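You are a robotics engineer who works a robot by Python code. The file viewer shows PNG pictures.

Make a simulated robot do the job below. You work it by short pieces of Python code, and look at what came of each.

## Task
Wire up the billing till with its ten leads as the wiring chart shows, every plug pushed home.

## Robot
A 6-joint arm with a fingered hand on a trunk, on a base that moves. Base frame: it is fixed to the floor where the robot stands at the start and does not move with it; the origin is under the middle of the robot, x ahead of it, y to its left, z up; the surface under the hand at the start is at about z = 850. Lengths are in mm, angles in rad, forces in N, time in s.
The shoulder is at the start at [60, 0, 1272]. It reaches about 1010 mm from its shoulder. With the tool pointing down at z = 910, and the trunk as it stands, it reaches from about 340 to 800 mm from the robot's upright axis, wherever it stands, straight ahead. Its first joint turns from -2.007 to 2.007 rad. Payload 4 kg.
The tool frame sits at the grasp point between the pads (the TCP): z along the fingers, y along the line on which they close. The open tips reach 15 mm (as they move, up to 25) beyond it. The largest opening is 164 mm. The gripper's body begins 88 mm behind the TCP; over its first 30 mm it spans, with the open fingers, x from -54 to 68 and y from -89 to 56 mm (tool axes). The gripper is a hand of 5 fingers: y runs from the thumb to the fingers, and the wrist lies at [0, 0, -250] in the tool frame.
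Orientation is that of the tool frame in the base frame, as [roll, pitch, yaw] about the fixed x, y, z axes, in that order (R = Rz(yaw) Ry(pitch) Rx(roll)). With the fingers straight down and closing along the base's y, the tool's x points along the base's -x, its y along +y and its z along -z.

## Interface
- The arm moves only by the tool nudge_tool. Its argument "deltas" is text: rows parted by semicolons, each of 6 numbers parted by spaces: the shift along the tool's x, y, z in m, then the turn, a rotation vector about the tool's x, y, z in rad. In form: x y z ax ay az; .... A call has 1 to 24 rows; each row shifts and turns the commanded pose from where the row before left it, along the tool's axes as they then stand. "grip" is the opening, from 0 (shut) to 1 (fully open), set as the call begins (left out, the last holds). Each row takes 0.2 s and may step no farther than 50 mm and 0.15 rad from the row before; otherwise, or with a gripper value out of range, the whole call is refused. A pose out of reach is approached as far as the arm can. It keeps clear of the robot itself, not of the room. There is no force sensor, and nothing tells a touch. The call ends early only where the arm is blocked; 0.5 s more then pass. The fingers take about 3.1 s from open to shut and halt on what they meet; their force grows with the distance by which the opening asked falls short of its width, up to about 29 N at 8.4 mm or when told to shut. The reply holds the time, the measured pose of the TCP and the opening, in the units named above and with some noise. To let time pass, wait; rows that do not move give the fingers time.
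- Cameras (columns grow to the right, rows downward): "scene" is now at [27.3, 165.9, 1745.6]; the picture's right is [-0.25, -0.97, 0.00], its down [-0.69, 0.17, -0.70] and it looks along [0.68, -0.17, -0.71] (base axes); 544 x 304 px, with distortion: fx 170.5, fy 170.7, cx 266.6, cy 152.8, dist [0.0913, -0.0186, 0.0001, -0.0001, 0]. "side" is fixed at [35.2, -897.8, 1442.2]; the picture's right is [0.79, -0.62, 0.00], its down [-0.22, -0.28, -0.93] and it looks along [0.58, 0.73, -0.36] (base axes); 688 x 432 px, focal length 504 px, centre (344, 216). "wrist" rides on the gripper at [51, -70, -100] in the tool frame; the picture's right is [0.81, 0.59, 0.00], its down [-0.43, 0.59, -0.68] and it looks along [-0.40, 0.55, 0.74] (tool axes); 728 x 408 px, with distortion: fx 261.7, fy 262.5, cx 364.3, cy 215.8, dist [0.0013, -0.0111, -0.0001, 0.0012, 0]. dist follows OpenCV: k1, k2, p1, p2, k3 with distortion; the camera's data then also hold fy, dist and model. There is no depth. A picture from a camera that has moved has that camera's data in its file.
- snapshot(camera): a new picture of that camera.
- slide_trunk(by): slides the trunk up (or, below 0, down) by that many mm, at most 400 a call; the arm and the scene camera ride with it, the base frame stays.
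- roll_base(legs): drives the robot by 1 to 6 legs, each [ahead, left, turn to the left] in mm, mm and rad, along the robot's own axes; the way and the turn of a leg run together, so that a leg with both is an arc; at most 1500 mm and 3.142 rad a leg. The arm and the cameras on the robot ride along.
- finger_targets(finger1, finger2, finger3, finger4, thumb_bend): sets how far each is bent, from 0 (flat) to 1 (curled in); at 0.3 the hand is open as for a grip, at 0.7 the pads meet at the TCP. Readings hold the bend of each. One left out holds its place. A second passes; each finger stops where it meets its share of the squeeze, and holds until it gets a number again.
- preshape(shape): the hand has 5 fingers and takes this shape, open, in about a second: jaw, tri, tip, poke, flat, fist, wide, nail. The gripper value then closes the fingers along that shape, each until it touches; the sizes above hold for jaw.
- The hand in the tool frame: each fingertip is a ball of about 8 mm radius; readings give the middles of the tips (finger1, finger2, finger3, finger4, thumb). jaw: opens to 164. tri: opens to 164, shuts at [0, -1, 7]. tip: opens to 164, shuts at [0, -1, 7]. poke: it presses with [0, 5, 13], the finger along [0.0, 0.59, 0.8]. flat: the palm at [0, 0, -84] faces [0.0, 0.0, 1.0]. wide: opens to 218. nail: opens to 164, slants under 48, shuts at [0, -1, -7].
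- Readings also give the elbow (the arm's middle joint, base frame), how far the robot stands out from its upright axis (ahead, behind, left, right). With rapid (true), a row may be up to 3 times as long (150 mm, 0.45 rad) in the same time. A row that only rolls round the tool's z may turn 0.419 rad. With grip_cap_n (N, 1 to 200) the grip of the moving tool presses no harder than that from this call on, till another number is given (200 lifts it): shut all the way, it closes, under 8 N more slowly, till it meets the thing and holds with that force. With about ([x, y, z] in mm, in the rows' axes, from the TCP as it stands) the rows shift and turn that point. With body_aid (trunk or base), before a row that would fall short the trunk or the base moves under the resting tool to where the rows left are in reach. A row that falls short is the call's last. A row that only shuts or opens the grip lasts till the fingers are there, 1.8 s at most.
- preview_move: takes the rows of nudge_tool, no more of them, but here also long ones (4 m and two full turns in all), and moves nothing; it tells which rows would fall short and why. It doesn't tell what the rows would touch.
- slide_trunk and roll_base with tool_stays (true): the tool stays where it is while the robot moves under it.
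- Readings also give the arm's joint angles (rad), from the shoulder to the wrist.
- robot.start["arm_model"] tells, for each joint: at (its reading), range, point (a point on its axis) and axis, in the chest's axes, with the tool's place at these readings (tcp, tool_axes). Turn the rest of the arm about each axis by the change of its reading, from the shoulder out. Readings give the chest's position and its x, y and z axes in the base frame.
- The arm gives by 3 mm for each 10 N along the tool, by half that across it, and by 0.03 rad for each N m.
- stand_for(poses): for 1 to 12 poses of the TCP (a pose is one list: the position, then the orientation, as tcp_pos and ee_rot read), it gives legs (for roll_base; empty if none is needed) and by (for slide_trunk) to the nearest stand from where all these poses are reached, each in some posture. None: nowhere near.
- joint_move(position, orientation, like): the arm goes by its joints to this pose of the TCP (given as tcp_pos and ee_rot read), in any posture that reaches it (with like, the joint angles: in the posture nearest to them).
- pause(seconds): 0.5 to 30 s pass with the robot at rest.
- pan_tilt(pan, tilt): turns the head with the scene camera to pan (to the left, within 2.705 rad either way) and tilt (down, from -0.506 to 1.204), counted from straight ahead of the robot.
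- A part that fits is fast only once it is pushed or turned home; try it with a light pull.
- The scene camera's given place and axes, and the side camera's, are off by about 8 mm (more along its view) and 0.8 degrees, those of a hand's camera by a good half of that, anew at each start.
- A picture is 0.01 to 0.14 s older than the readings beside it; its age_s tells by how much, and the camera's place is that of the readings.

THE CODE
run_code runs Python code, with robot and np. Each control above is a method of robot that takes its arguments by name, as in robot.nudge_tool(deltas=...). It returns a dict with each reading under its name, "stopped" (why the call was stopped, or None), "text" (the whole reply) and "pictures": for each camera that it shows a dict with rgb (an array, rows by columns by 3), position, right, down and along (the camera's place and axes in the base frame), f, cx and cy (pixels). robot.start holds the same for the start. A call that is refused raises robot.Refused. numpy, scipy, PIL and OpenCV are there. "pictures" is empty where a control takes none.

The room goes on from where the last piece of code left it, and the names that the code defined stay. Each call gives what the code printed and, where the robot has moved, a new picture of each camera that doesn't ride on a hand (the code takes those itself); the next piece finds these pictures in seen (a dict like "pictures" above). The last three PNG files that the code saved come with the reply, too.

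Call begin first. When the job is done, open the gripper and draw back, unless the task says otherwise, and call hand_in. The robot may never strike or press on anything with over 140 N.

Request:
begin()

```text
The code runs in /workdir/runs/start0.
time: 0.0
tcp_pos: [508.3, 113.6, 1269.7]
ee_rot: [-3.14, -0.001, -3.14]
grip_width: 164.4
shape: jaw
bend: [0.3, 0.3, 0.3, 0.3, 0.3]
fingertips: [[86.0, -27.9, 7.2], [53.6, 72.5, 7.5], [-52.8, 73.1, 7.2], [-85.2, -28.1, 7.4], [-0.4, -90.0, 7.3]]
joint angles: [-0.246, 0.077, 0.0, 1.84, 0.0, 1.225, -1.325]
elbow: [123.6, 16.4, 1621.7]
trunk travel left (down, up): [-800.0, 190.0]
robot x, y, heading: [0.7, -0.9, -0.0]
stands out: [604.0, 308.0, 308.0, 308.0]
chest position: [0.9, 2.0, 1271.4]
chest axes: [[1.0, 0.0, -0.001], [0.0, 1.0, -0.0012], [0.001, 0.0012, 1.0]]
head pan, tilt: [-0.248, 0.794]
at 0 s; pictures: scene, side
```

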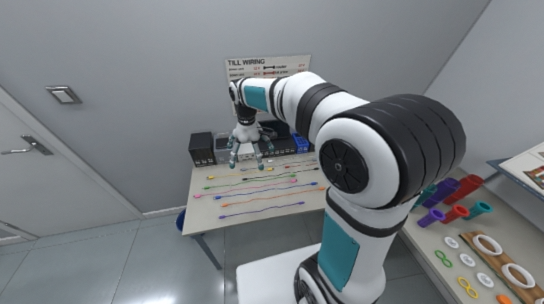

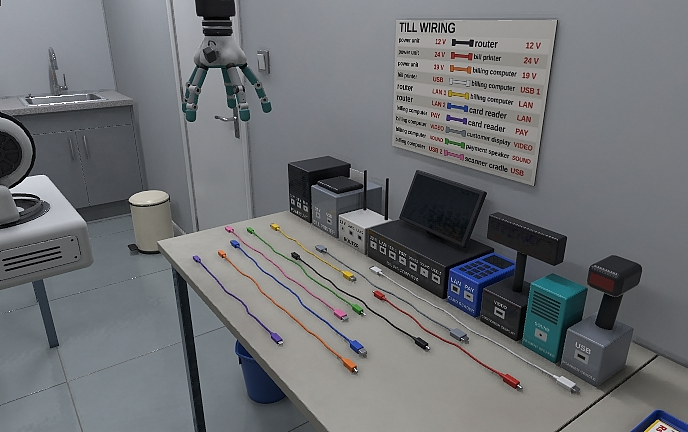

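```python
import numpy as np, cv2, time
from PIL import Image
s=robot.start
for k,v in s.items():
    if k!='pictures': print(k, v)
for k,v in s['pictures'].items():
    print(k,{a:b for a,b in v.items() if a!='rgb'})
print([m for m in dir(robot) if not m.startswith('_')])
r=robot.snapshot(camera='wrist')
print(r['text'])
p=r['pictures']['wrist']; print({a:b for a,b in p.items() if a!='rgb'})
Image.fromarray(p['rgb']).resize((1456,816),Image.LANCZOS).save('w.png')
im=Image.fromarray(s['pictures']['side']['rgb'])
im.crop((380,10,570,195)).resize((1140,1110),Image.LANCZOS).save('chart.png')
im.crop((150,140,688,432)).resize((1614,876),Image.LANCZOS).save('side.png')
```

```text
stopped None
text time: 0.0
tcp_pos: [508.3, 113.6, 1269.7]
ee_rot: [-3.14, -0.001, -3.14]
grip_width: 164.4
shape: jaw
bend: [0.3, 0.3, 0.3, 0.3, 0.3]
fingertips: [[86.0, -27.9, 7.2], [53.6, 72.5, 7.5], [-52.8, 73.1, 7.2], [-85.2, -28.1, 7.4], [-0.4, -90.0, 7.3]]
joint angles: [-0.246, 0.077, 0.0, 1.84, 0.0, 1.225, -1.325]
elbow: [123.6, 16.4, 1621.7]
trunk travel left (down, up): [-800.0, 190.0]
robot x, y, heading: [0.7, -0.9, -0.0]
stands out: [604.0, 308.0, 308.0, 308.0]
chest position: [0.9, 2.0, 1271.4]
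chest axes: [[1.0, 0.0, -0.001], [0.0, 1.0, -0.0012], [0.001, 0.0012, 1.0]]
head pan, tilt: [-0.248, 0.794]
time 0.0
tcp_pos [508.3, 113.6, 1269.7]
ee_rot [-3.14, -0.001, -3.14]
grip_width 164.4
shape jaw
bend [0.3, 0.3, 0.3, 0.3, 0.3]
fingertips [[86.0, -27.9, 7.2], [53.6, 72.5, 7.5], [-52.8, 73.1, 7.2], [-85.2, -28.1, 7.4], [-0.4, -90.0, 7.3]]
joint angles [-0.246, 0.077, 0.0, 1.84, 0.0, 1.225, -1.325]
elbow [123.6, 16.4, 1621.7]
trunk travel left (down, up) [-800.0, 190.0]
robot x, y, heading [0.7, -0.9, -0.0]
stands out [604.0, 308.0, 308.0, 308.0]
chest position [0.9, 2.0, 1271.4]
chest axes [[1.0, 0.0, -0.001], [0.0, 1.0, -0.0012], [0.001, 0.0012, 1.0]]
head pan, tilt [-0.248, 0.794]
arm_model {'at': [-0.24644, 0.07732, 0.0, 1.83923, 0.0, 1.22505, -1.32453], 'range': [[-1.95477, 1.95477], [-0.31416, 2.70526], [0.0, 0.0], [0.03491, 2.56563], [-2.86234, 2.86234], [-1.41372, 1.41372], [-3.00197, 3.00197]], 'point': [[58.9, -1.4, -99.6], [58.8, -1.5, 0.4], [66.6, 0.4, 105.9], [122.6, 14.2, 349.2], [253.4, 47.2, 342.1], [504.3, 110.4, 249.3], [504.4, 110.4, 179.3]], 'axis': [[0.001, 0.0012, -1.0], [-0.2439, 0.9698, 0.0009], [0.0, 0.0, 0.0], [-0.2439, 0.9698, 0.0009], [0.9127, 0.2299, -0.3377], [-0.2439, 0.9698, 0.0009], [0.001, 0.0012, -1.0]], 'slides': [False, False, False, False, False, False, False], 'tcp': [504.5, 110.7, -0.7], 'tool_axes': [[-1.0, -0.0002, -0.001], [-0.0002, 1.0, 0.0012], [0.001, 0.0012, -1.0]]}
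scene {'position': array([  27.3,  165.9, 1745.6]), 'right': array([-0.2453, -0.9694,  0.0014]), 'down': array([-0.6917,  0.174 , -0.7009]), 'along': array([ 0.6793, -0.1729, -0.7132]), 'f': 170.5, 'cx': 266.6, 'cy': 152.8, 'fy': 170.7, 'dist': array([ 0.0913, -0.0186,  0.0001, -0.0001,  0.    ]), 'model': 'radial', 'age_s': 0.033}
wrist {'position': array([ 457.3,   45.6, 1370.9]), 'right': array([-0.8092,  0.5876,  0.0028]), 'down': array([0.4343, 0.5949, 0.6765]), 'along': array([ 0.3958,  0.5486, -0.7365]), 'f': 261.7, 'cx': 364.3, 'cy': 215.8, 'fy': 262.5, 'dist': array([ 0.0013, -0.0111, -0.0001,  0.0012,  0.    ]), 'model': 'radial', 'age_s': 0.025}
side {'position': array([  35.2, -897.8, 1442.2]), 'right': array([ 0.7853, -0.6191,  0.    ]), 'down': array([-0.2224, -0.2822, -0.9332]), 'along': array([ 0.5777,  0.7329, -0.3593]), 'f': 504.5, 'cx': 344.0, 'cy': 216.0, 'age_s': 0.017}
['Refused', 'start']
taken
{'position': array([ 457.3,   45.6, 1370.9]), 'right': array([-0.8092,  0.5876,  0.0028]), 'down': array([0.4343, 0.5949, 0.6765]), 'along': array([ 0.3958,  0.5486, -0.7365]), 'f': 261.7, 'cx': 364.3, 'cy': 215.8, 'fy': 262.5, 'dist': array([ 0.0013, -0.0111, -0.0001,  0.0012,  0.    ]), 'model': 'radial', 'age_s': 0.025}
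at 0 s; pictures: w.png, chart.png, side.png
```

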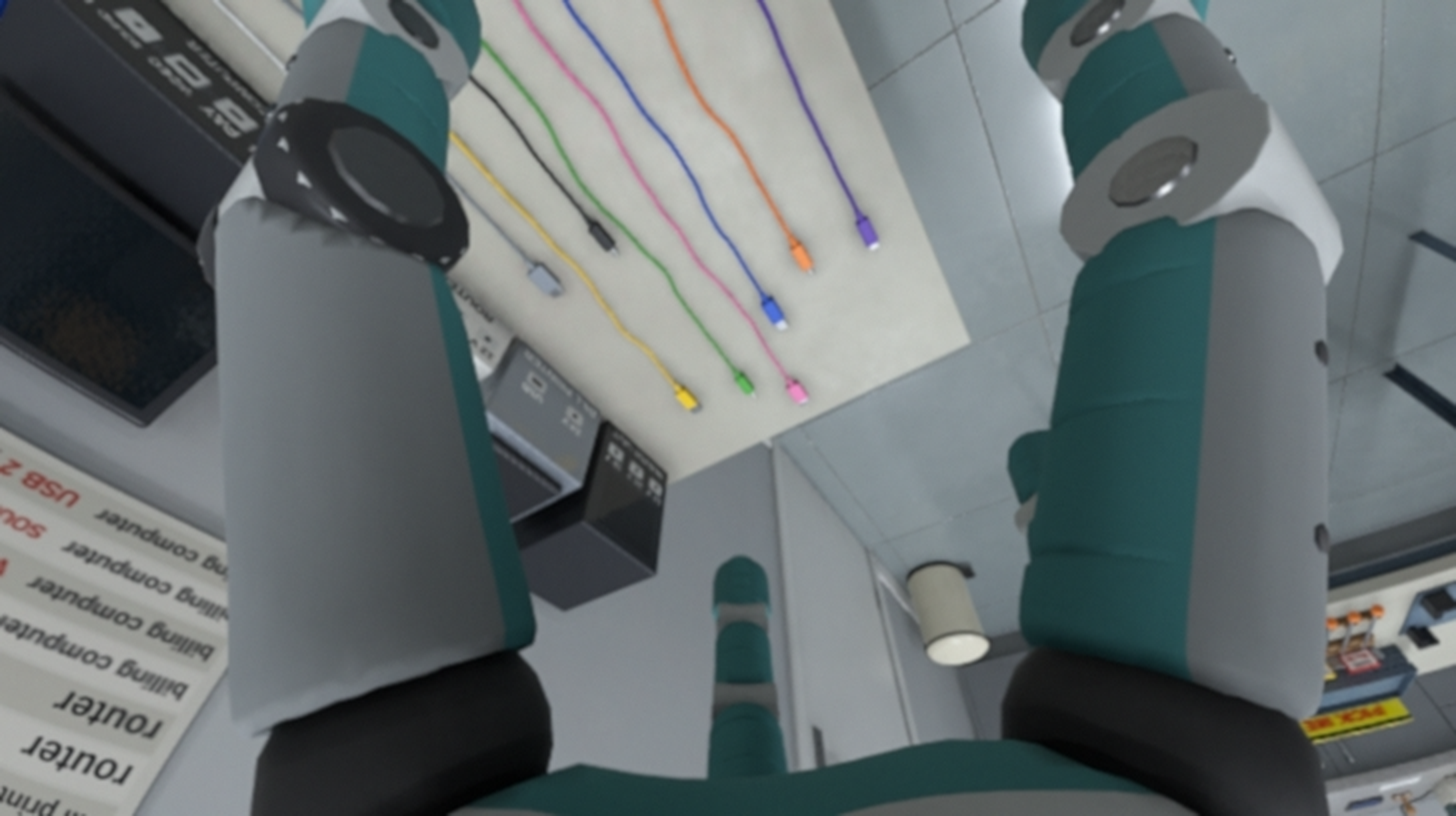

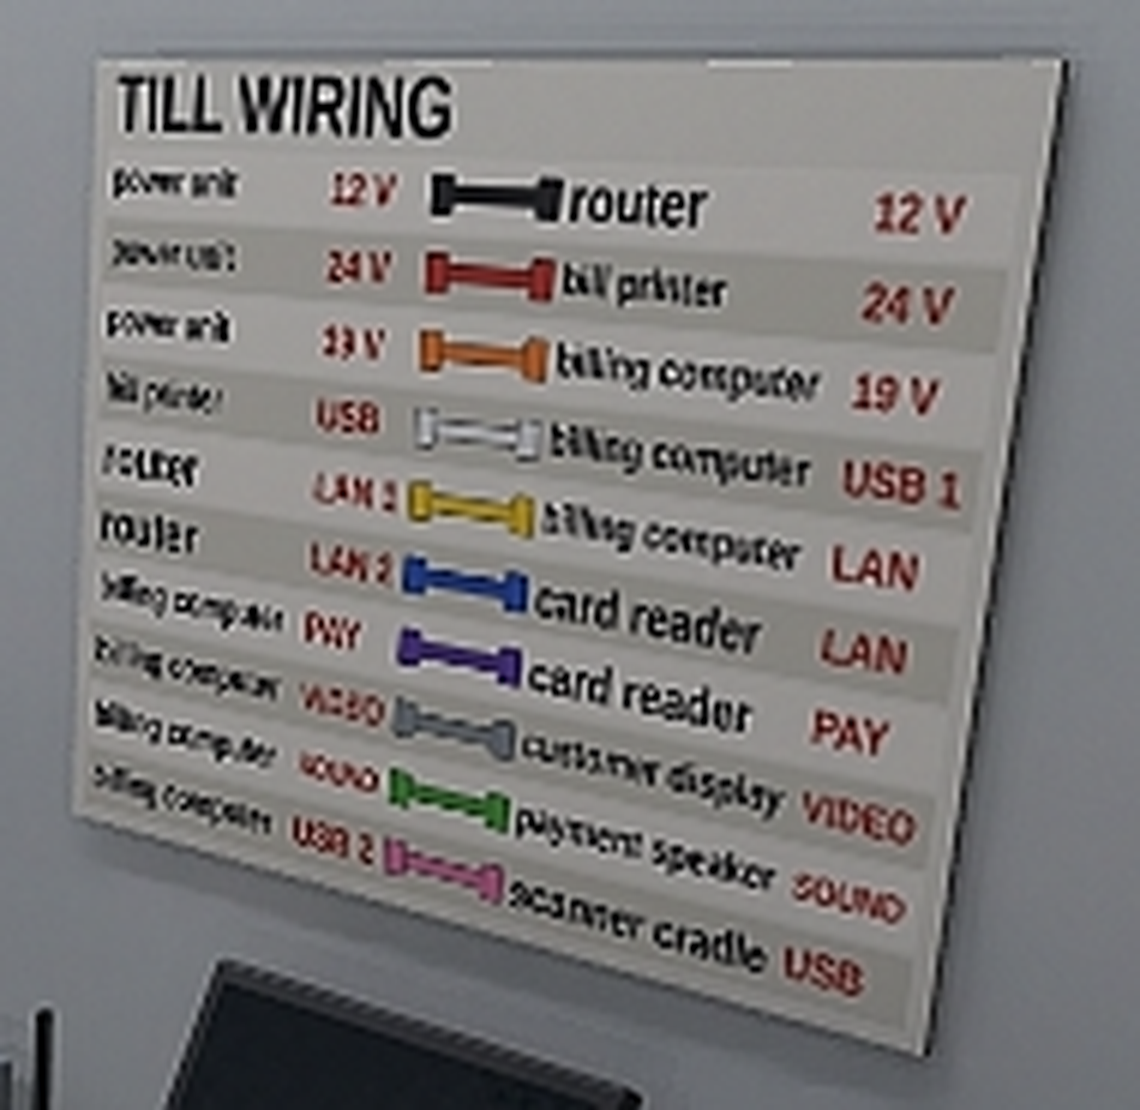

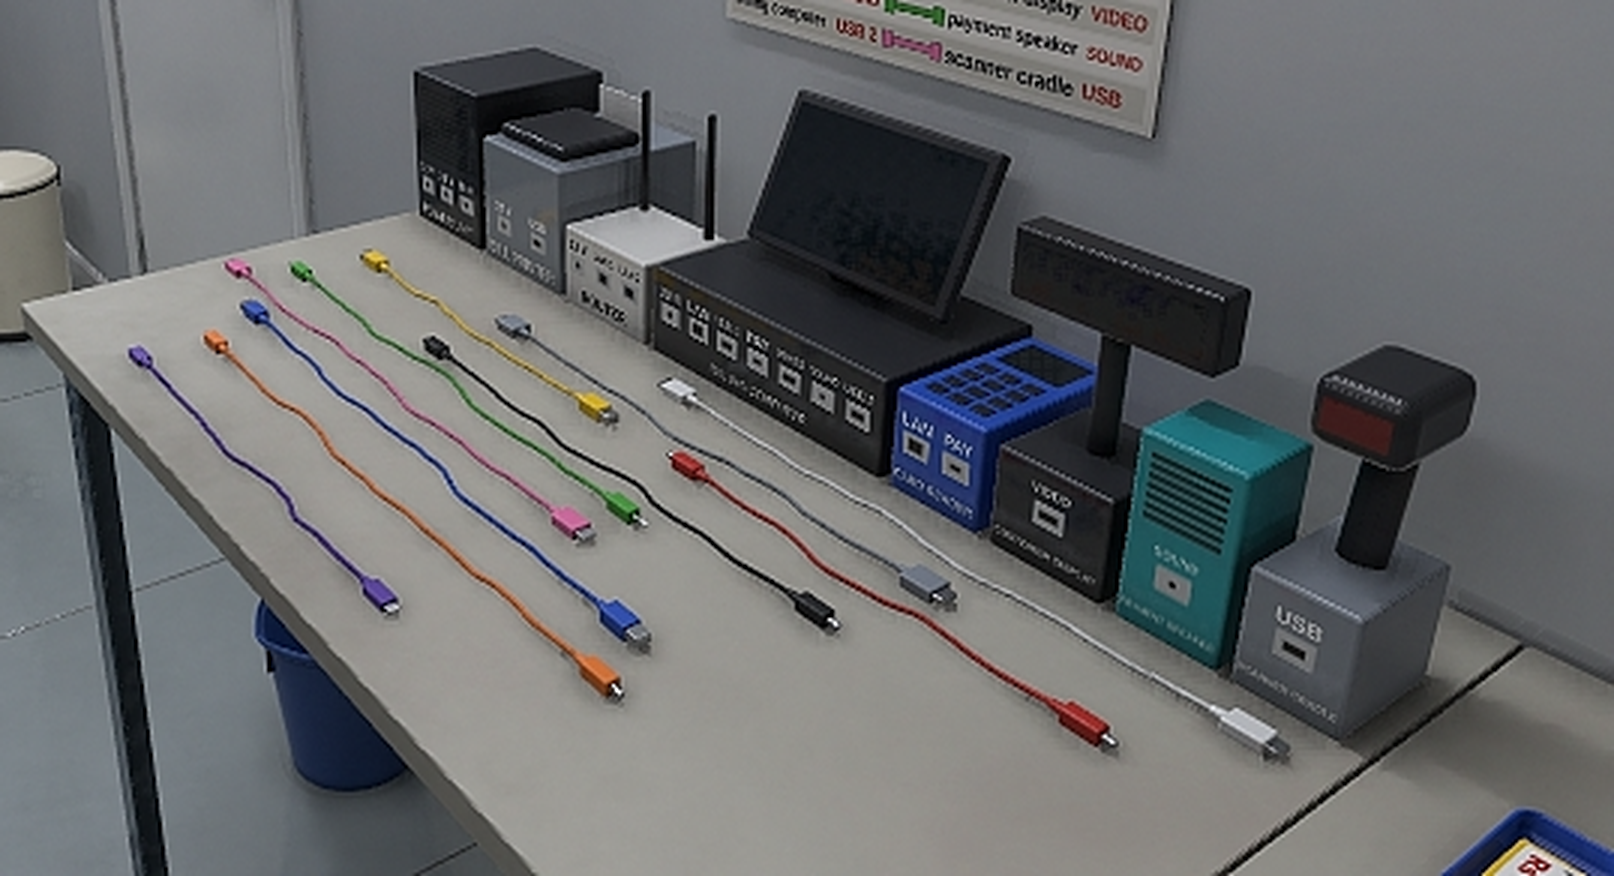

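```python
lib = r'''
import numpy as np, cv2, pickle, os
from PIL import Image, ImageDraw
from scipy.spatial.transform import Rotation as Rot
np.set_printoptions(precision=3, suppress=True, linewidth=160)
def Kd(p):
    K=np.array([[p['f'],0,p['cx']],[0,p.get('fy',p['f']),p['cy']],[0,0,1.]])
    d=np.array(p.get('dist',np.zeros(5)),float)
    return K,d
def camR(p):
    M=np.stack([p['right'],p['down'],p['along']],1).astype(float)
    U,S,Vt=np.linalg.svd(M); return U@Vt
def proj(p,X):
    X=np.atleast_2d(np.array(X,float)); K,d=Kd(p)
    Xc=(X-p['position'])@camR(p)
    uv,_=cv2.projectPoints(Xc.reshape(-1,1,3),np.zeros(3),np.zeros(3),K,d)
    return uv.reshape(-1,2)
def ray(p,uv):
    uv=np.atleast_2d(np.array(uv,float)); K,d=Kd(p)
    n=cv2.undistortPointsIter(uv.reshape(-1,1,2),K,d,None,None,(3,50,1e-9)).reshape(-1,2)
    v=np.c_[n,np.ones(len(n))]@camR(p).T
    return v/np.linalg.norm(v,axis=1,keepdims=True)
def onplane(p,uv,val=850.,ax=2):
    v=ray(p,uv); t=(val-p['position'][ax])/v[:,ax]
    return p['position']+v*t[:,None]
def tri(obs):
    A=np.zeros((3,3)); b=np.zeros(3)
    for p,uv in obs:
        v=ray(p,uv)[0]; M=np.eye(3)-np.outer(v,v); A+=M; b+=M@p['position']
    X=np.linalg.solve(A,b)
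    return X,[np.linalg.norm(proj(p,X)[0]-uv) for p,uv in obs]
def Rof(e): return Rot.from_euler('xyz',e).as_matrix()
def eof(R): return Rot.from_matrix(R).as_euler('xyz')
def save(p,name,box=None,s=2):
    im=Image.fromarray(p['rgb'] if isinstance(p,dict) else p)
    if box is not None: im=im.crop(box)
    im.resize((int(im.width*s),int(im.height*s)),Image.BICUBIC).save(name)
'''
open('lib.py','w').write(lib); exec(lib)
S0=robot.start['pictures']['side']
def sp(x,y): return (150+x/3,140+y/3)
pts={'tblcornerFL':(22,302),'tblfront':(535,875),'tblR':(1215,875),'tblRB':(1520,648),'pwrL':(420,218),'pwrR':(483,247),'prnR':(562,292),'rtrR':(648,342),'cmpR':(882,475),'cardR':(978,533),'dispR':(1100,602),'spkR':(1217,668),'scnL':(1238,685),'scnR':(1340,738),'scnRB':(1428,675),
'purL':(138,357),'purR':(378,597),'orL':(215,343),'orR':(598,680),'bluL':(253,313),'bluR':(618,622),'pnkL':(237,269),'pnkR':(570,525),'grnL':(302,272),'grnR':(622,510),'blkL':(435,350),'blkR':(813,612),'yelL':(373,262),'yelR':(595,408),'gryL':(513,328),'gryR':(925,585),'redL':(687,467),'redR':(1083,725),'whtL':(678,392),'whtR':(1245,733)}
for k,v in pts.items(): print(k,onplane(S0,sp(*v))[0].round(0))
```

```text
tblcornerFL [439. 489. 850.]
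tblfront [ 393. -405.  850.]
tblR [ 669. -622.  850.]
tblRB [ 996. -638.  850.]
pwrL [866. 445. 850.]
pwrR [871. 331. 850.]
prnR [864. 185. 850.]
rtrR [856.  46. 850.]
cmpR [ 842. -245.  850.]
cardR [ 834. -342.  850.]
dispR [ 830. -445.  850.]
spkR [ 826. -531.  850.]
scnL [ 821. -547.  850.]
scnR [ 823. -610.  850.]
scnRB [ 922. -615.  850.]
purL [478. 304. 850.]
purR [ 457. -143.  850.]
orL [545. 288. 850.]
orR [ 518. -302.  850.]
bluL [603. 327. 850.]
bluR [ 565. -264.  850.]
pnkL [640. 436. 850.]
pnkR [ 611. -153.  850.]
grnL [688. 388. 850.]
grnR [ 654. -160.  850.]
blkL [694. 152. 850.]
blkR [ 672. -335.  850.]
yelL [758. 367. 850.]
yelR [738. -24. 850.]
gryL [777. 147. 850.]
gryR [ 754. -360.  850.]
redL [ 733. -143.  850.]
redR [ 715. -511.  850.]
whtL [811. -45. 850.]
whtR [ 784. -573.  850.]
at 0 s; pictures: none, as the robot has not moved
```

```python
def show(r,keys=('tcp_pos','ee_rot','grip_width','shape','bend','fingertips','stopped')):
    print({k:r.get(k) for k in keys})
Z='0 0 0 0 0 0'
ims=[]
for sh in ['tri','tip','nail']:
    r=robot.preshape(shape=sh); show(r)
    for g in [0.3,0.1]:
        r=robot.nudge_tool(deltas=';'.join([Z]*3),grip=g); 
        r=robot.pause(seconds=1.5); show(r,('grip_width','bend','fingertips'))
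    w=robot.snapshot(camera='wrist')['pictures']['wrist']; sd=robot.snapshot(camera='side')['pictures']['side']
    a=np.array(Image.fromarray(sd['rgb']).crop((150,0,290,140)).resize((408,408),Image.BICUBIC))
    ims.append(np.hstack([w['rgb'],a]))
Image.fromarray(np.vstack(ims)).save('a.png')
print(r['text']); print(r.keys())
```

```text
{'tcp_pos': [508.1, 113.4, 1269.8], 'ee_rot': [-3.14, -0.001, -3.14], 'grip_width': 164.4, 'shape': 'tri', 'bend': [0.0, 0.3, 0.3, 0.0, 0.21], 'fingertips': [[111.1, -36.0, -8.8], [53.6, 72.5, 7.5], [-52.8, 73.1, 7.2], [-111.6, -36.0, -9.5], [-0.4, -90.0, 7.3]], 'stopped': None}
{'grip_width': 49.0, 'bend': [0.0, 0.58, 0.58, 0.0, 0.58], 'fingertips': [[113.2, -37.0, -11.4], [19.4, 26.0, 7.0], [-19.1, 26.1, 7.3], [-113.4, -37.0, -11.0], [-0.2, -33.3, 5.6]]}
{'grip_width': 15.9, 'bend': [0.0, 0.66, 0.66, 0.0, 0.66], 'fingertips': [[113.0, -36.6, -11.2], [9.4, 13.5, 6.1], [-8.9, 12.9, 6.0], [-113.3, -36.8, -10.8], [-0.1, -16.3, 7.4]]}
{'tcp_pos': [506.0, 112.0, 1271.1], 'ee_rot': [-3.14, -0.001, -3.14], 'grip_width': 158.2, 'shape': 'tip', 'bend': [0.0, 0.31, 0.31, 0.0, 0.31], 'fingertips': [[113.0, -36.6, -11.2], [50.7, 70.0, 8.6], [-50.6, 69.9, 8.1], [-113.3, -36.8, -10.8], [-0.3, -89.4, 6.9]], 'stopped': None}
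{'grip_width': 49.2, 'bend': [0.0, 0.58, 0.58, 0.0, 0.58], 'fingertips': [[112.7, -35.9, -10.6], [19.3, 26.0, 6.4], [-18.4, 25.9, 6.1], [-112.9, -36.2, -10.7], [0.7, -32.9, 6.5]]}
{'grip_width': 17.4, 'bend': [0.0, 0.67, 0.67, 0.0, 0.66], 'fingertips': [[112.6, -37.4, -11.1], [8.6, 12.5, 5.6], [-8.8, 13.6, 5.9], [-113.5, -37.2, -10.7], [-0.3, -16.6, 5.9]]}
{'tcp_pos': [506.0, 112.0, 1271.1], 'ee_rot': [-3.14, -0.001, -3.14], 'grip_width': 154.7, 'shape': 'nail', 'bend': [0.0, 0.31, 0.31, 0.0, 0.32], 'fingertips': [[112.6, -37.4, -11.1], [51.4, 69.1, 7.9], [-51.2, 69.8, 7.3], [-113.5, -37.2, -10.7], [0.5, -89.1, 6.9]], 'stopped': None}
{'grip_width': 49.0, 'bend': [0.0, 0.62, 0.62, 0.0, 0.52], 'fingertips': [[113.1, -36.4, -11.3], [18.8, 25.8, -7.1], [-19.7, 25.9, -6.6], [-112.2, -35.1, -9.8], [0.3, -32.3, -6.6]]}
{'grip_width': 16.1, 'bend': [0.0, 0.72, 0.72, 0.0, 0.6], 'fingertips': [[109.7, -36.2, -7.6], [9.4, 13.1, -7.9], [-8.8, 13.1, -7.7], [-112.2, -35.1, -9.8], [1.0, -15.3, -7.7]]}
time: 27.6
tcp_pos: [506.0, 112.0, 1271.1]
ee_rot: [-3.14, -0.001, -3.14]
grip_width: 16.1
shape: nail
bend: [0.0, 0.72, 0.72, 0.0, 0.6]
fingertips: [[109.7, -36.2, -7.6], [9.4, 13.1, -7.9], [-8.8, 13.1, -7.7], [-112.2, -35.1, -9.8], [1.0, -15.3, -7.7]]
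joint angles: [-0.244, 0.075, 0.0, 1.84, -0.002, 1.229, -1.326]
elbow: [120.8, 14.4, 1620.6]
trunk travel left (down, up): [-800.0, 190.0]
robot x, y, heading: [0.7, -0.9, -0.0]
stands out: [631.0, 308.0, 308.0, 308.0]
chest position: [0.9, 2.0, 1271.4]
chest axes: [[1.0, 0.0, -0.001], [0.0, 1.0, -0.0012], [0.001, 0.0012, 1.0]]
head pan, tilt: [-0.248, 0.794]
dict_keys(['stopped', 'text', 'time', 'tcp_pos', 'ee_rot', 'grip_width', 'shape', 'bend', 'fingertips', 'joint angles', 'elbow', 'trunk travel left (down, up)', 'robot x, y, heading', 'stands out', 'chest position', 'chest axes', 'head pan, tilt', 'pictures'])
at 28 s; pictures: scene, side, a.png
```

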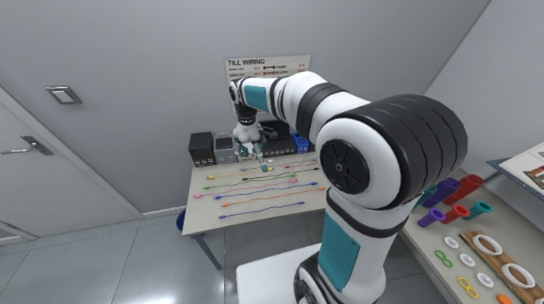

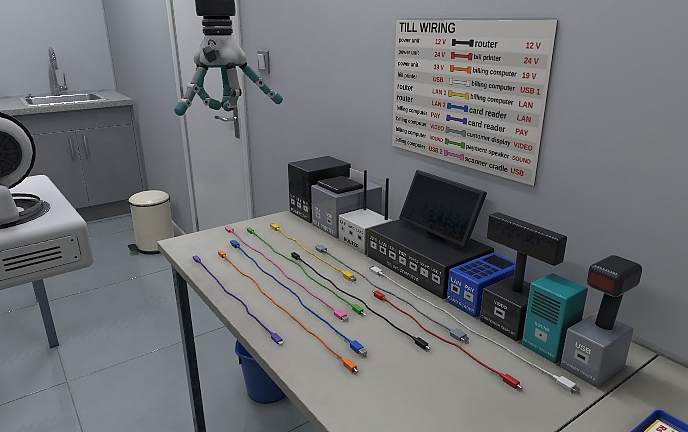

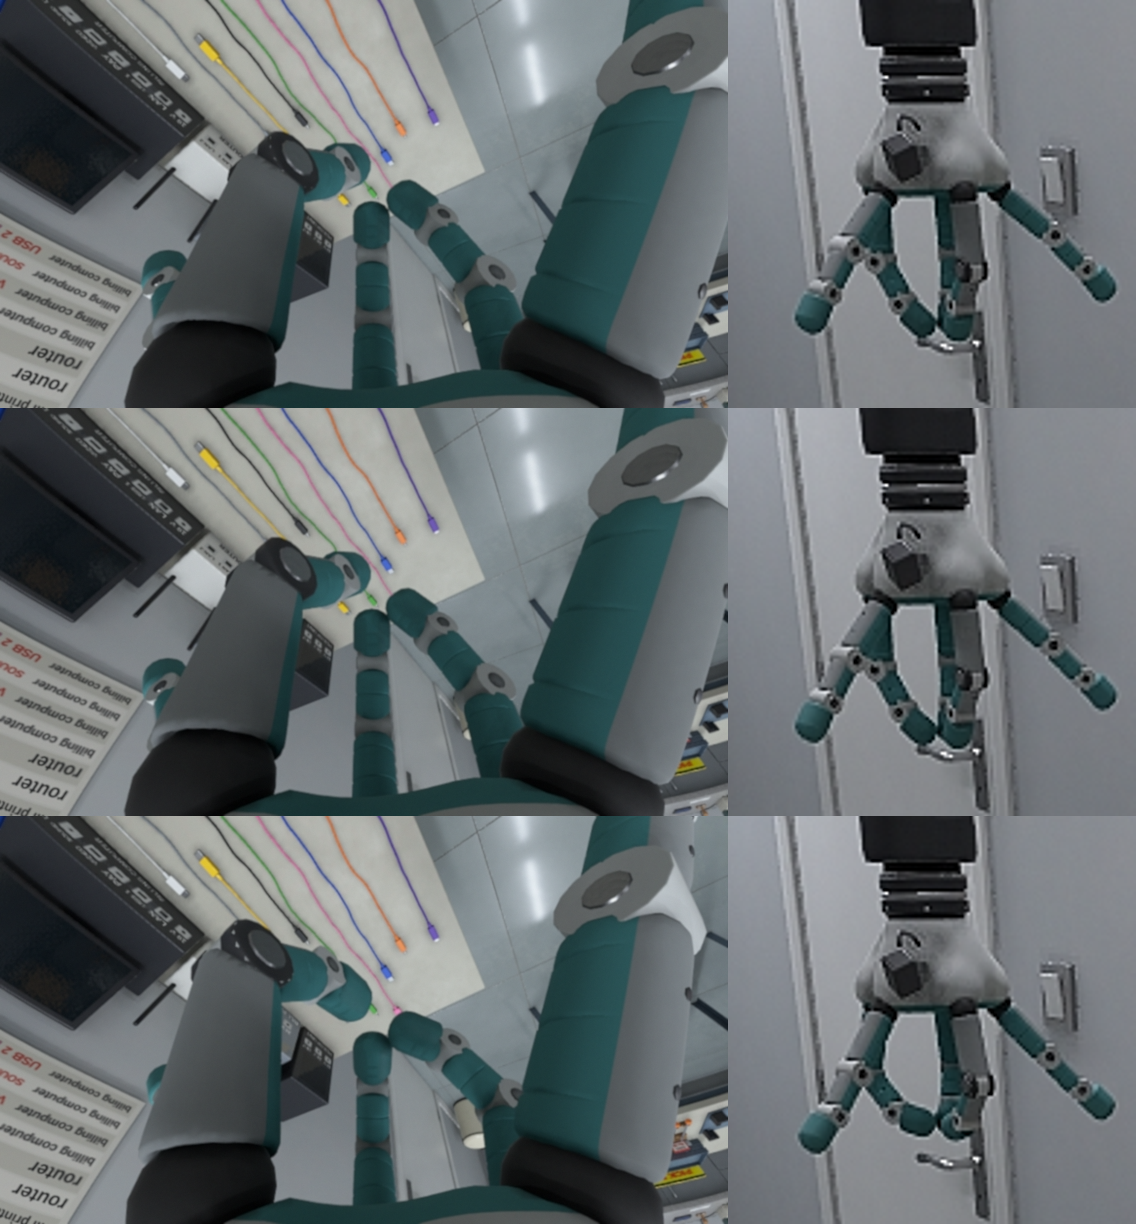

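```python
def sidecrop(box=(150,0,290,140),n=408):
    sd=robot.snapshot(camera='side')['pictures']['side']
    return np.array(Image.fromarray(sd['rgb']).crop(box).resize((n,n),Image.BICUBIC))
def wr(): return robot.snapshot(camera='wrist')['pictures']['wrist']
r=robot.preshape(shape='tri')
ims=[]
for b in [0.1,0.2,0.3,0.4,0.5,0.6,0.7,0.8,0.9,1.0]:
    r=robot.finger_targets(finger1=b)
    print(b,r['bend'],r['fingertips'][0])
r=robot.finger_targets(finger4=1.0); r=robot.pause(seconds=2); show(r)
ims.append(np.hstack([wr()['rgb'],sidecrop()]))
r=robot.finger_targets(finger2=0.66,finger3=0.66,thumb_bend=0.66); r=robot.pause(seconds=1); show(r)
ims.append(np.hstack([wr()['rgb'],sidecrop()]))
r=robot.preshape(shape='poke'); r=robot.pause(seconds=1); show(r)
ims.append(np.hstack([wr()['rgb'],sidecrop()]))
Image.fromarray(np.vstack(ims)).save('a.png')
```

```text
0.1 [0.0, 0.3, 0.3, 0.0, 0.3] [116.3, -36.6, -13.8]
0.2 [0.19, 0.3, 0.3, 0.0, 0.3] [99.1, -32.0, -1.0]
0.3 [0.3, 0.3, 0.3, 0.0, 0.3] [85.3, -27.8, 7.2]
0.4 [0.37, 0.3, 0.3, 0.0, 0.21] [70.6, -22.9, 6.4]
0.5 [0.5, 0.3, 0.3, 0.0, 0.3] [47.4, -15.3, 7.2]
0.6 [0.59, 0.3, 0.3, 0.0, 0.31] [28.1, -9.2, 7.3]
0.7 [0.67, 0.3, 0.3, 0.0, 0.31] [12.1, -4.8, 8.1]
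0.8 [0.79, 0.3, 0.3, 0.0, 0.32] [-7.0, 1.7, -6.2]
0.9 [0.89, 0.3, 0.3, 0.0, 0.32] [-16.8, 5.7, -26.3]
1.0 [0.99, 0.3, 0.3, 0.0, 0.32] [-20.5, 6.8, -44.7]
{'tcp_pos': [506.0, 112.0, 1271.1], 'ee_rot': [-3.14, -0.001, -3.14], 'grip_width': 97.6, 'shape': 'fingers', 'bend': [1.0, 0.3, 0.3, 0.81, 0.32], 'fingertips': [[-20.1, 6.9, -46.9], [52.1, 72.2, 7.1], [-53.2, 72.7, 7.4], [13.1, 5.4, -9.1], [1.0, -90.1, 5.4]], 'stopped': None}
{'tcp_pos': [506.0, 112.0, 1271.1], 'ee_rot': [-3.14, -0.001, -3.14], 'grip_width': 50.8, 'shape': 'fingers', 'bend': [1.0, 0.65, 0.66, 0.9, 0.69], 'fingertips': [[-20.7, 7.6, -51.7], [10.7, 13.9, 6.7], [-10.4, 13.7, 6.7], [16.0, 6.5, -27.0], [-0.5, -14.6, 5.8]], 'stopped': None}
{'tcp_pos': [506.0, 112.0, 1271.1], 'ee_rot': [-3.14, -0.001, -3.14], 'grip_width': 0.1, 'shape': 'poke', 'bend': [0.75, 0.75, 0.75, 0.75, 0.84], 'fingertips': [[26.5, -7.4, -31.0], [15.4, 21.6, -32.5], [-16.1, 21.7, -31.8], [-26.3, -8.0, -30.9], [0.1, -0.3, 6.1]], 'stopped': None}
at 47 s; pictures: scene, side, a.png
```

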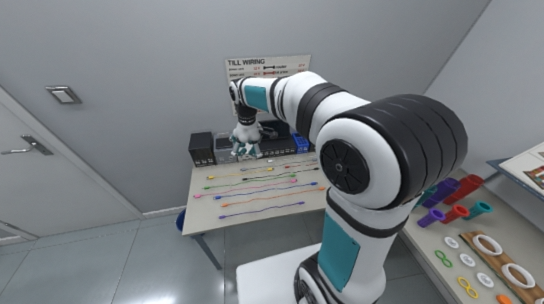

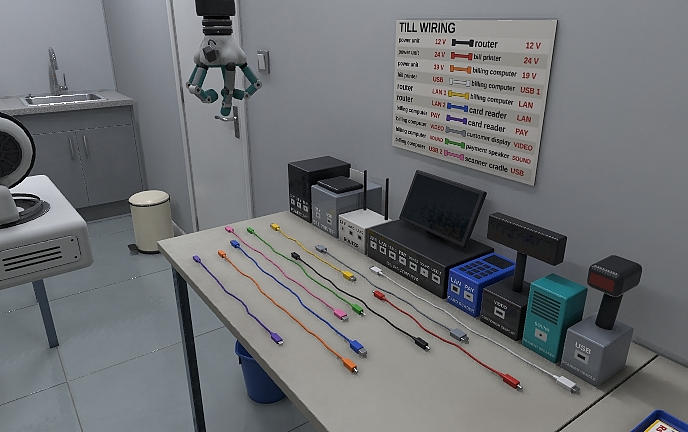

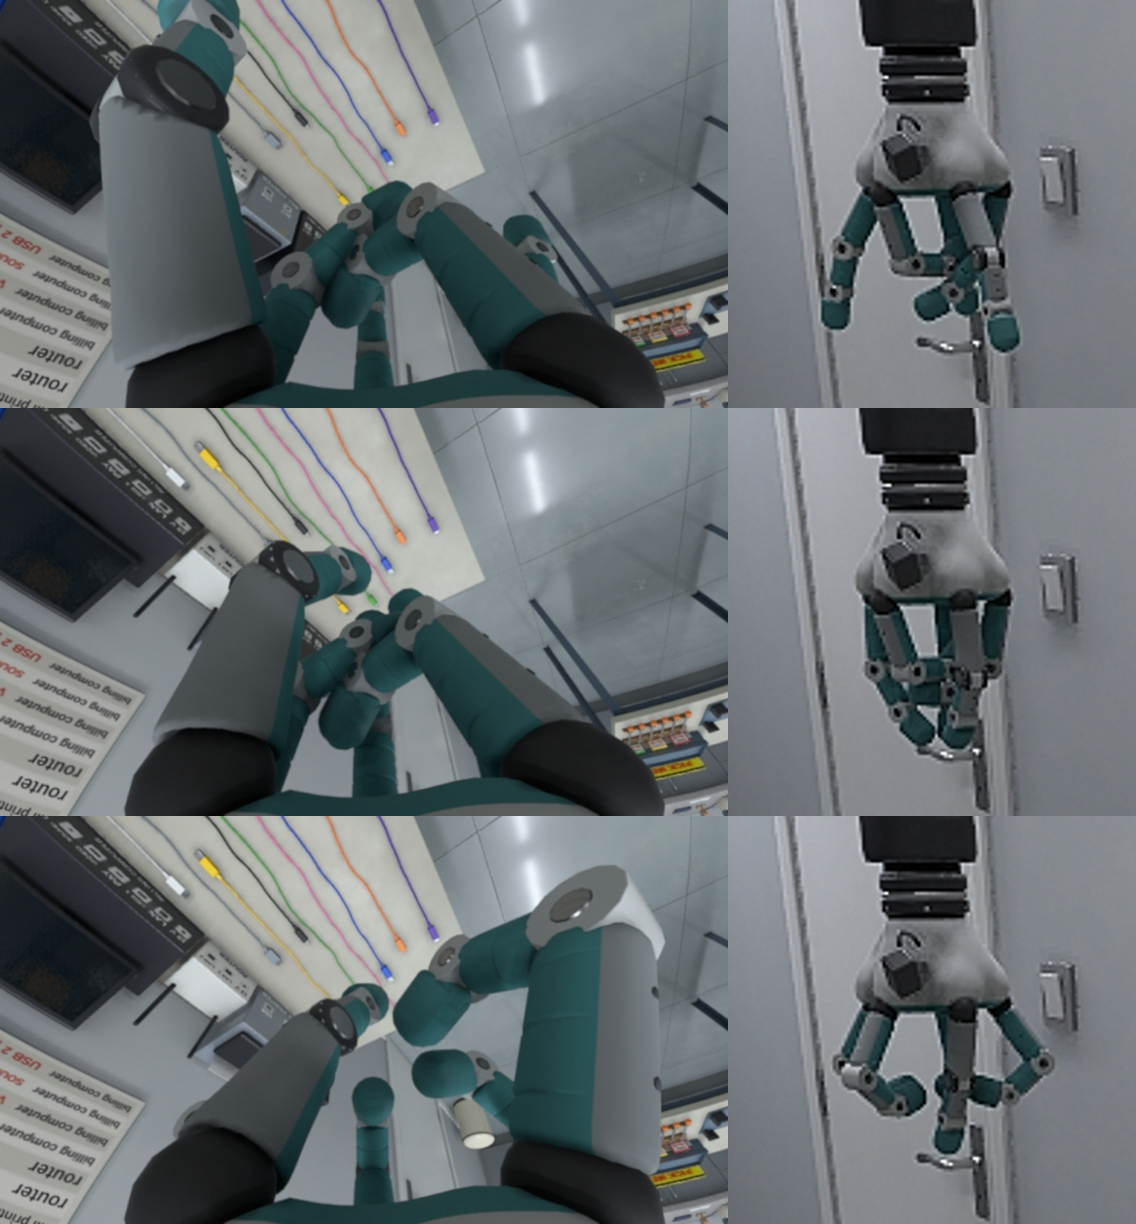

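```python
lib2 = r'''
Z='0 0 0 0 0 0'
ST={}
def upd(r):
    if 'tcp_pos' in r: ST.update({k:v for k,v in r.items() if k not in('pictures','text')})
    if r.get('stopped'): print('STOPPED:',r['stopped'])
    return r
def pose(): return np.array(ST['tcp_pos'],float), Rof(ST['ee_rot'])
def RH(az,tilt,head,roll=0):
    # tool direction at azimuth az (deg) points along heading; tool z tilted toward heading
    a,t,h=np.radians([az,tilt,head])
    f=np.array([np.cos(h),np.sin(h),0]); up=np.array([0,0,1.])
    zw=np.sin(t)*f-np.cos(t)*up; dw=np.cos(t)*f+np.sin(t)*up
    d=np.array([np.cos(a),np.sin(a),0]); z=np.array([0,0,1.])
    R=np.stack([dw,np.cross(zw,dw),zw],1)@np.stack([d,np.cross(z,d),z],1).T
    return Rot.from_rotvec(f*np.radians(roll)).as_matrix()@R
def rows_between(p0,R0,p1,R1,step=35,astep=0.12,nmin=1):
    rv=Rot.from_matrix(R0.T@R1).as_rotvec()
    n=int(max(nmin,np.ceil(np.linalg.norm(p1-p0)/step),np.ceil(np.linalg.norm(rv)/astep)))
    rows=[];R=R0.copy();dR=Rot.from_rotvec(rv/n).as_matrix()
    for i in range(n):
        rows.append(np.r_[R.T@(p1-p0)/n/1000,rv/n]); R=R@dR
    return rows
def fmt(rows): return ';'.join(' '.join('%.6f'%x for x in r) for r in rows)
def send(rows,**kw):
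    r=None
    for i in range(0,len(rows),24):
        r=upd(robot.nudge_tool(deltas=fmt(rows[i:i+24]),**kw))
        if r.get('stopped'): break
    return r
def goto(p,R=None,step=35,astep=0.12,fix=0,**kw):
    p0,R0=pose(); p=np.array(p,float); R=R0 if R is None else R
    r=send(rows_between(p0,R0,p,R,step,astep),**kw)
    for i in range(fix):
        if r.get('stopped'): break
        p0,R0=pose()
        if np.linalg.norm(p0-p)<0.4 and Rot.from_matrix(R0.T@R).magnitude()<0.004: break
        r=send(rows_between(p0,R0,p,R,step,astep))
    return r
def path(wps,step=35,astep=0.12,**kw):
    p0,R0=pose(); rows=[]
    for p,R in wps:
        p=np.array(p,float); R=R0 if R is None else R
        rows+=rows_between(p0,R0,p,R,step,astep); p0,R0=p,R
    return send(rows,**kw)
def shift(d,step=35,**kw):
    p0,R0=pose(); return send(rows_between(p0,R0,p0+np.array(d,float),R0,step),**kw)
def preview(p,R):
    p0,R0=pose(); return robot.preview_move(deltas=fmt(rows_between(p0,R0,np.array(p,float),R,300,0.8)))['text']
SHOTS=[]
def wr(tag=''):
    p=robot.snapshot(camera='wrist')['pictures']['wrist']
    p['tcp'],p['R']=pose(); p['tag']=tag; p['tips']=np.array(ST['fingertips']); p['base']=ST['robot x, y, heading']; p['q']=ST['joint angles']
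    SHOTS.append(p); p['id']=len(SHOTS)-1; return p
def sd(): return robot.snapshot(camera='side')['pictures']['side']
def fing(**kw): return upd(robot.finger_targets(**kw))
def shape(s): return upd(robot.preshape(shape=s))
def wait(s=0.5): return upd(robot.pause(seconds=s))
def st():
    print('tcp',ST['tcp_pos'],ST['ee_rot'],'bend',ST['bend'],'q',ST['joint angles'],'base',ST['robot x, y, heading'],'t',ST['time']); print('  tips',ST['fingertips'])
'''
open('lib2.py','w').write(lib2); exec(lib2)
ims=[]
for sh in ['fist','flat']:
    shape(sh); wait(1); st()
    ims.append(np.hstack([wr()['rgb'],sidecrop()]))
    try:
        upd(robot.nudge_tool(deltas=Z,grip=0.5)); wait(1); print(ST['shape']); st()
    except Exception as e: print(e)
shape('wide'); wait(1); st()
ims.append(np.hstack([wr()['rgb'],sidecrop()]))
Image.fromarray(np.vstack(ims)).save('a.png')
ims=[]
for pan,tilt in [(-1.5,1.1),(1.5,1.1),(0.3,1.2),(-2.6,1.0)]:
    r=upd(robot.pan_tilt(pan=pan,tilt=tilt)); p=robot.snapshot(camera='scene')['pictures']['scene']; ims.append(p)
LOOK=ims
save(np.vstack([np.hstack([ims[0]['rgb'],ims[1]['rgb']]),np.hstack([ims[2]['rgb'],ims[3]['rgb']])]),'b.png',s=1.5)
upd(robot.pan_tilt(pan=0,tilt=0.8))
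```

```text
tcp [506.0, 112.0, 1271.1] [-3.14, -0.001, -3.14] bend [0.87, 0.81, 0.78, 0.72, 0.97] q [-0.244, 0.075, 0.0, 1.84, -0.002, 1.229, -1.326] base [0.7, -0.9, -0.0] t 49.4
  tips [[-17.4, -11.5, -24.8], [2.9, -15.1, -12.1], [0.7, -4.7, -7.2], [-6.2, 0.8, 1.8], [0.5, 22.2, -35.3]]
fist
tcp [506.0, 112.0, 1271.1] [-3.14, -0.001, -3.14] bend [0.93, 0.83, 0.84, 0.77, 1.0] q [-0.244, 0.075, 0.0, 1.84, -0.002, 1.229, -1.326] base [0.7, -0.9, -0.0] t 55.9
  tips [[-18.2, -5.6, -35.0], [8.4, -19.9, -16.8], [6.8, -6.7, -17.7], [2.0, -1.6, -5.5], [0.0, 23.5, -48.5]]
tcp [505.7, 111.8, 1271.1] [-3.14, -0.001, -3.14] bend [0.58, 0.58, 0.58, 0.58, 0.76] q [-0.244, 0.073, 0.0, 1.841, -0.002, 1.229, -1.326] base [0.7, -0.9, -0.0] t 57.8
  tips [[24.8, -3.2, 15.0], [13.4, 20.8, 15.4], [-12.4, 22.1, 15.7], [-25.5, -1.6, 15.3], [-0.2, 25.8, -11.1]]
flat
tcp [505.7, 111.8, 1271.1] [-3.14, -0.001, -3.14] bend [0.58, 0.58, 0.58, 0.58, 0.76] q [-0.244, 0.073, 0.0, 1.841, -0.002, 1.229, -1.326] base [0.7, -0.9, -0.0] t 63.9
  tips [[24.8, -3.2, 15.0], [13.4, 20.8, 15.4], [-12.4, 22.1, 15.7], [-25.5, -1.6, 15.3], [-0.2, 25.8, -11.1]]
tcp [505.7, 111.8, 1271.1] [-3.14, -0.001, -3.14] bend [0.0, 0.02, 0.09, 0.0, 0.0] q [-0.244, 0.073, 0.0, 1.841, -0.002, 1.229, -1.326] base [0.7, -0.9, -0.0] t 66.0
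  tips [[113.5, -35.8, -11.0], [69.1, 94.5, -11.2], [-66.8, 92.8, -6.7], [-113.2, -35.6, -11.3], [0.4, -116.4, -13.0]]
at 78 s; pictures: scene, side, a.png, b.png
```

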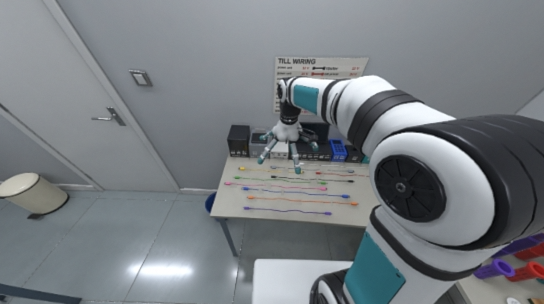

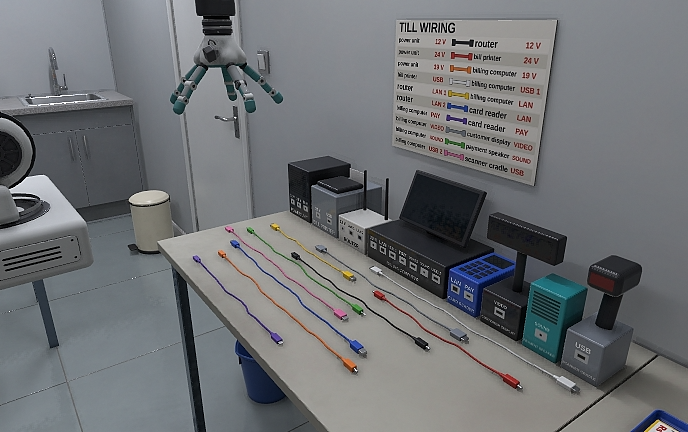

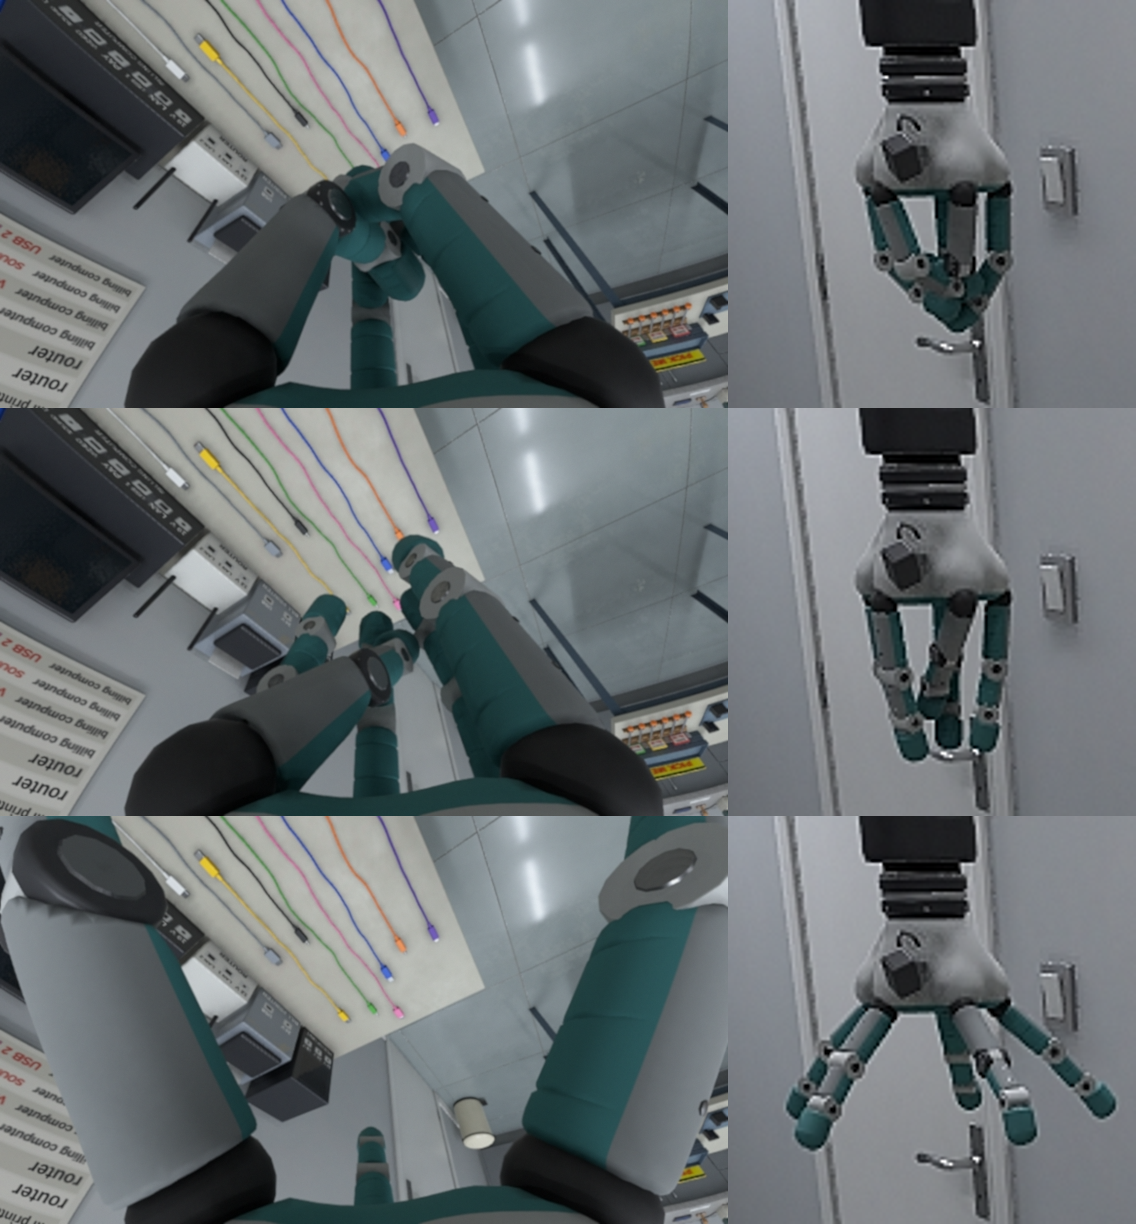

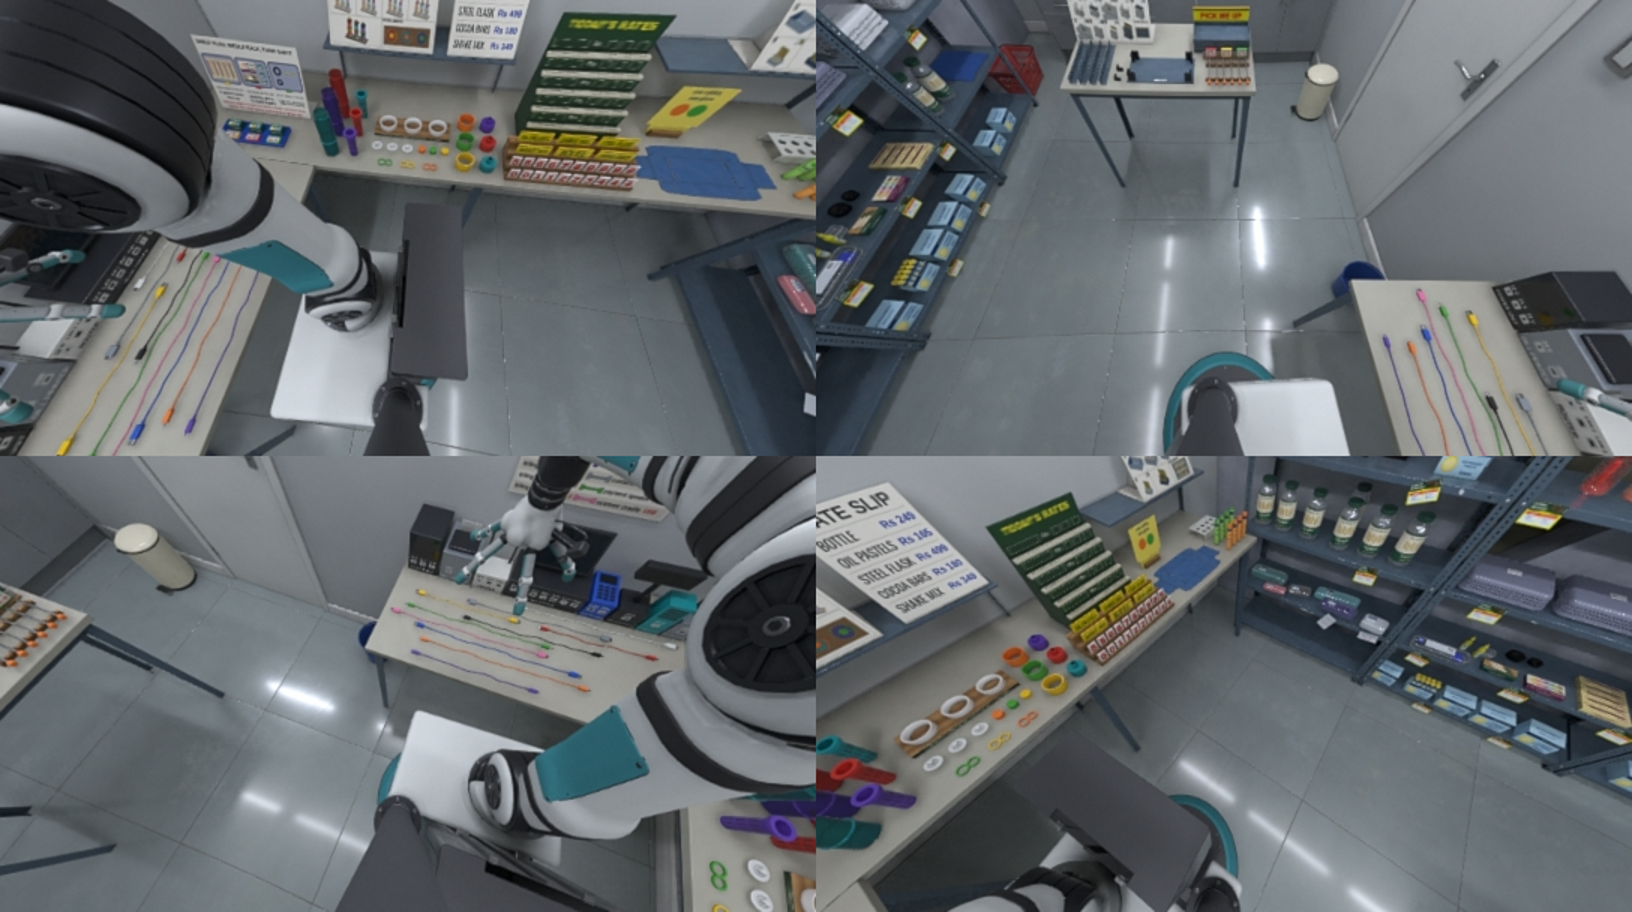

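```python
R=RH(126,20,0)
print(preview([640,300,1030],R))
goto([620,250,1100],R); st()
goto([640,330,1030],R,fix=1); st()
a=wr('s'); 
goto([640,80,1030],R,fix=1); st()
b=wr('s')
goto([640,-170,1030],R,fix=1); st()
c=wr('s')
for p,n in [(a,'a'),(b,'b'),(c,'c')]: save(p['rgb'][::-1,::-1],n+'.png',s=2)
```

```text
every row is in reach
fingertips at the last pose, as now bent (base frame): [[547.0, 371.0, 1007.0], [671.0, 412.0, 1053.0], [745.0, 300.0, 1075.0], [672.0, 188.0, 1053.0], [548.0, 233.0, 1010.0]]
tcp [621.0, 248.9, 1100.0] [2.857, 0.199, 2.167] bend [0.0, 0.02, 0.09, 0.0, 0.0] q [-0.478, 0.482, 0.0, 1.785, -0.284, 0.581, 0.068] base [0.7, -0.9, -0.0] t 80.5
  tips [[113.5, -35.8, -11.0], [69.1, 94.5, -11.2], [-66.8, 92.8, -6.7], [-113.2, -35.6, -11.3], [0.4, -116.4, -13.0]]
tcp [639.1, 329.4, 1030.3] [2.854, 0.203, 2.178] bend [0.0, 0.02, 0.09, 0.0, 0.0] q [-0.586, 0.73, 0.0, 1.578, -0.358, 0.564, 0.23] base [0.7, -0.9, -0.0] t 82.3
  tips [[113.5, -35.8, -11.0], [69.1, 94.5, -11.2], [-66.8, 92.8, -6.7], [-113.2, -35.6, -11.3], [0.4, -116.4, -13.0]]
tcp [640.9, 78.9, 1029.9] [2.851, 0.202, 2.165] bend [0.0, 0.02, 0.09, 0.0, 0.0] q [-0.155, 0.536, 0.0, 1.925, -0.157, 0.335, -0.332] base [0.7, -0.9, -0.0] t 85.2
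  tips [[113.5, -35.8, -11.0], [69.1, 94.5, -11.2], [-66.8, 92.8, -6.7], [-113.2, -35.6, -11.3], [0.4, -116.4, -13.0]]
tcp [640.0, -170.5, 1030.5] [2.854, 0.199, 2.178] bend [0.0, 0.02, 0.09, 0.0, 0.0] q [0.335, 0.583, 0.0, 1.841, 0.304, 0.401, -1.234] base [0.7, -0.9, -0.0] t 88.3
  tips [[113.5, -35.8, -11.0], [69.1, 94.5, -11.2], [-66.8, 92.8, -6.7], [-113.2, -35.6, -11.3], [0.4, -116.4, -13.0]]
at 88 s; pictures: scene, side, a.png, b.png, c.png
```

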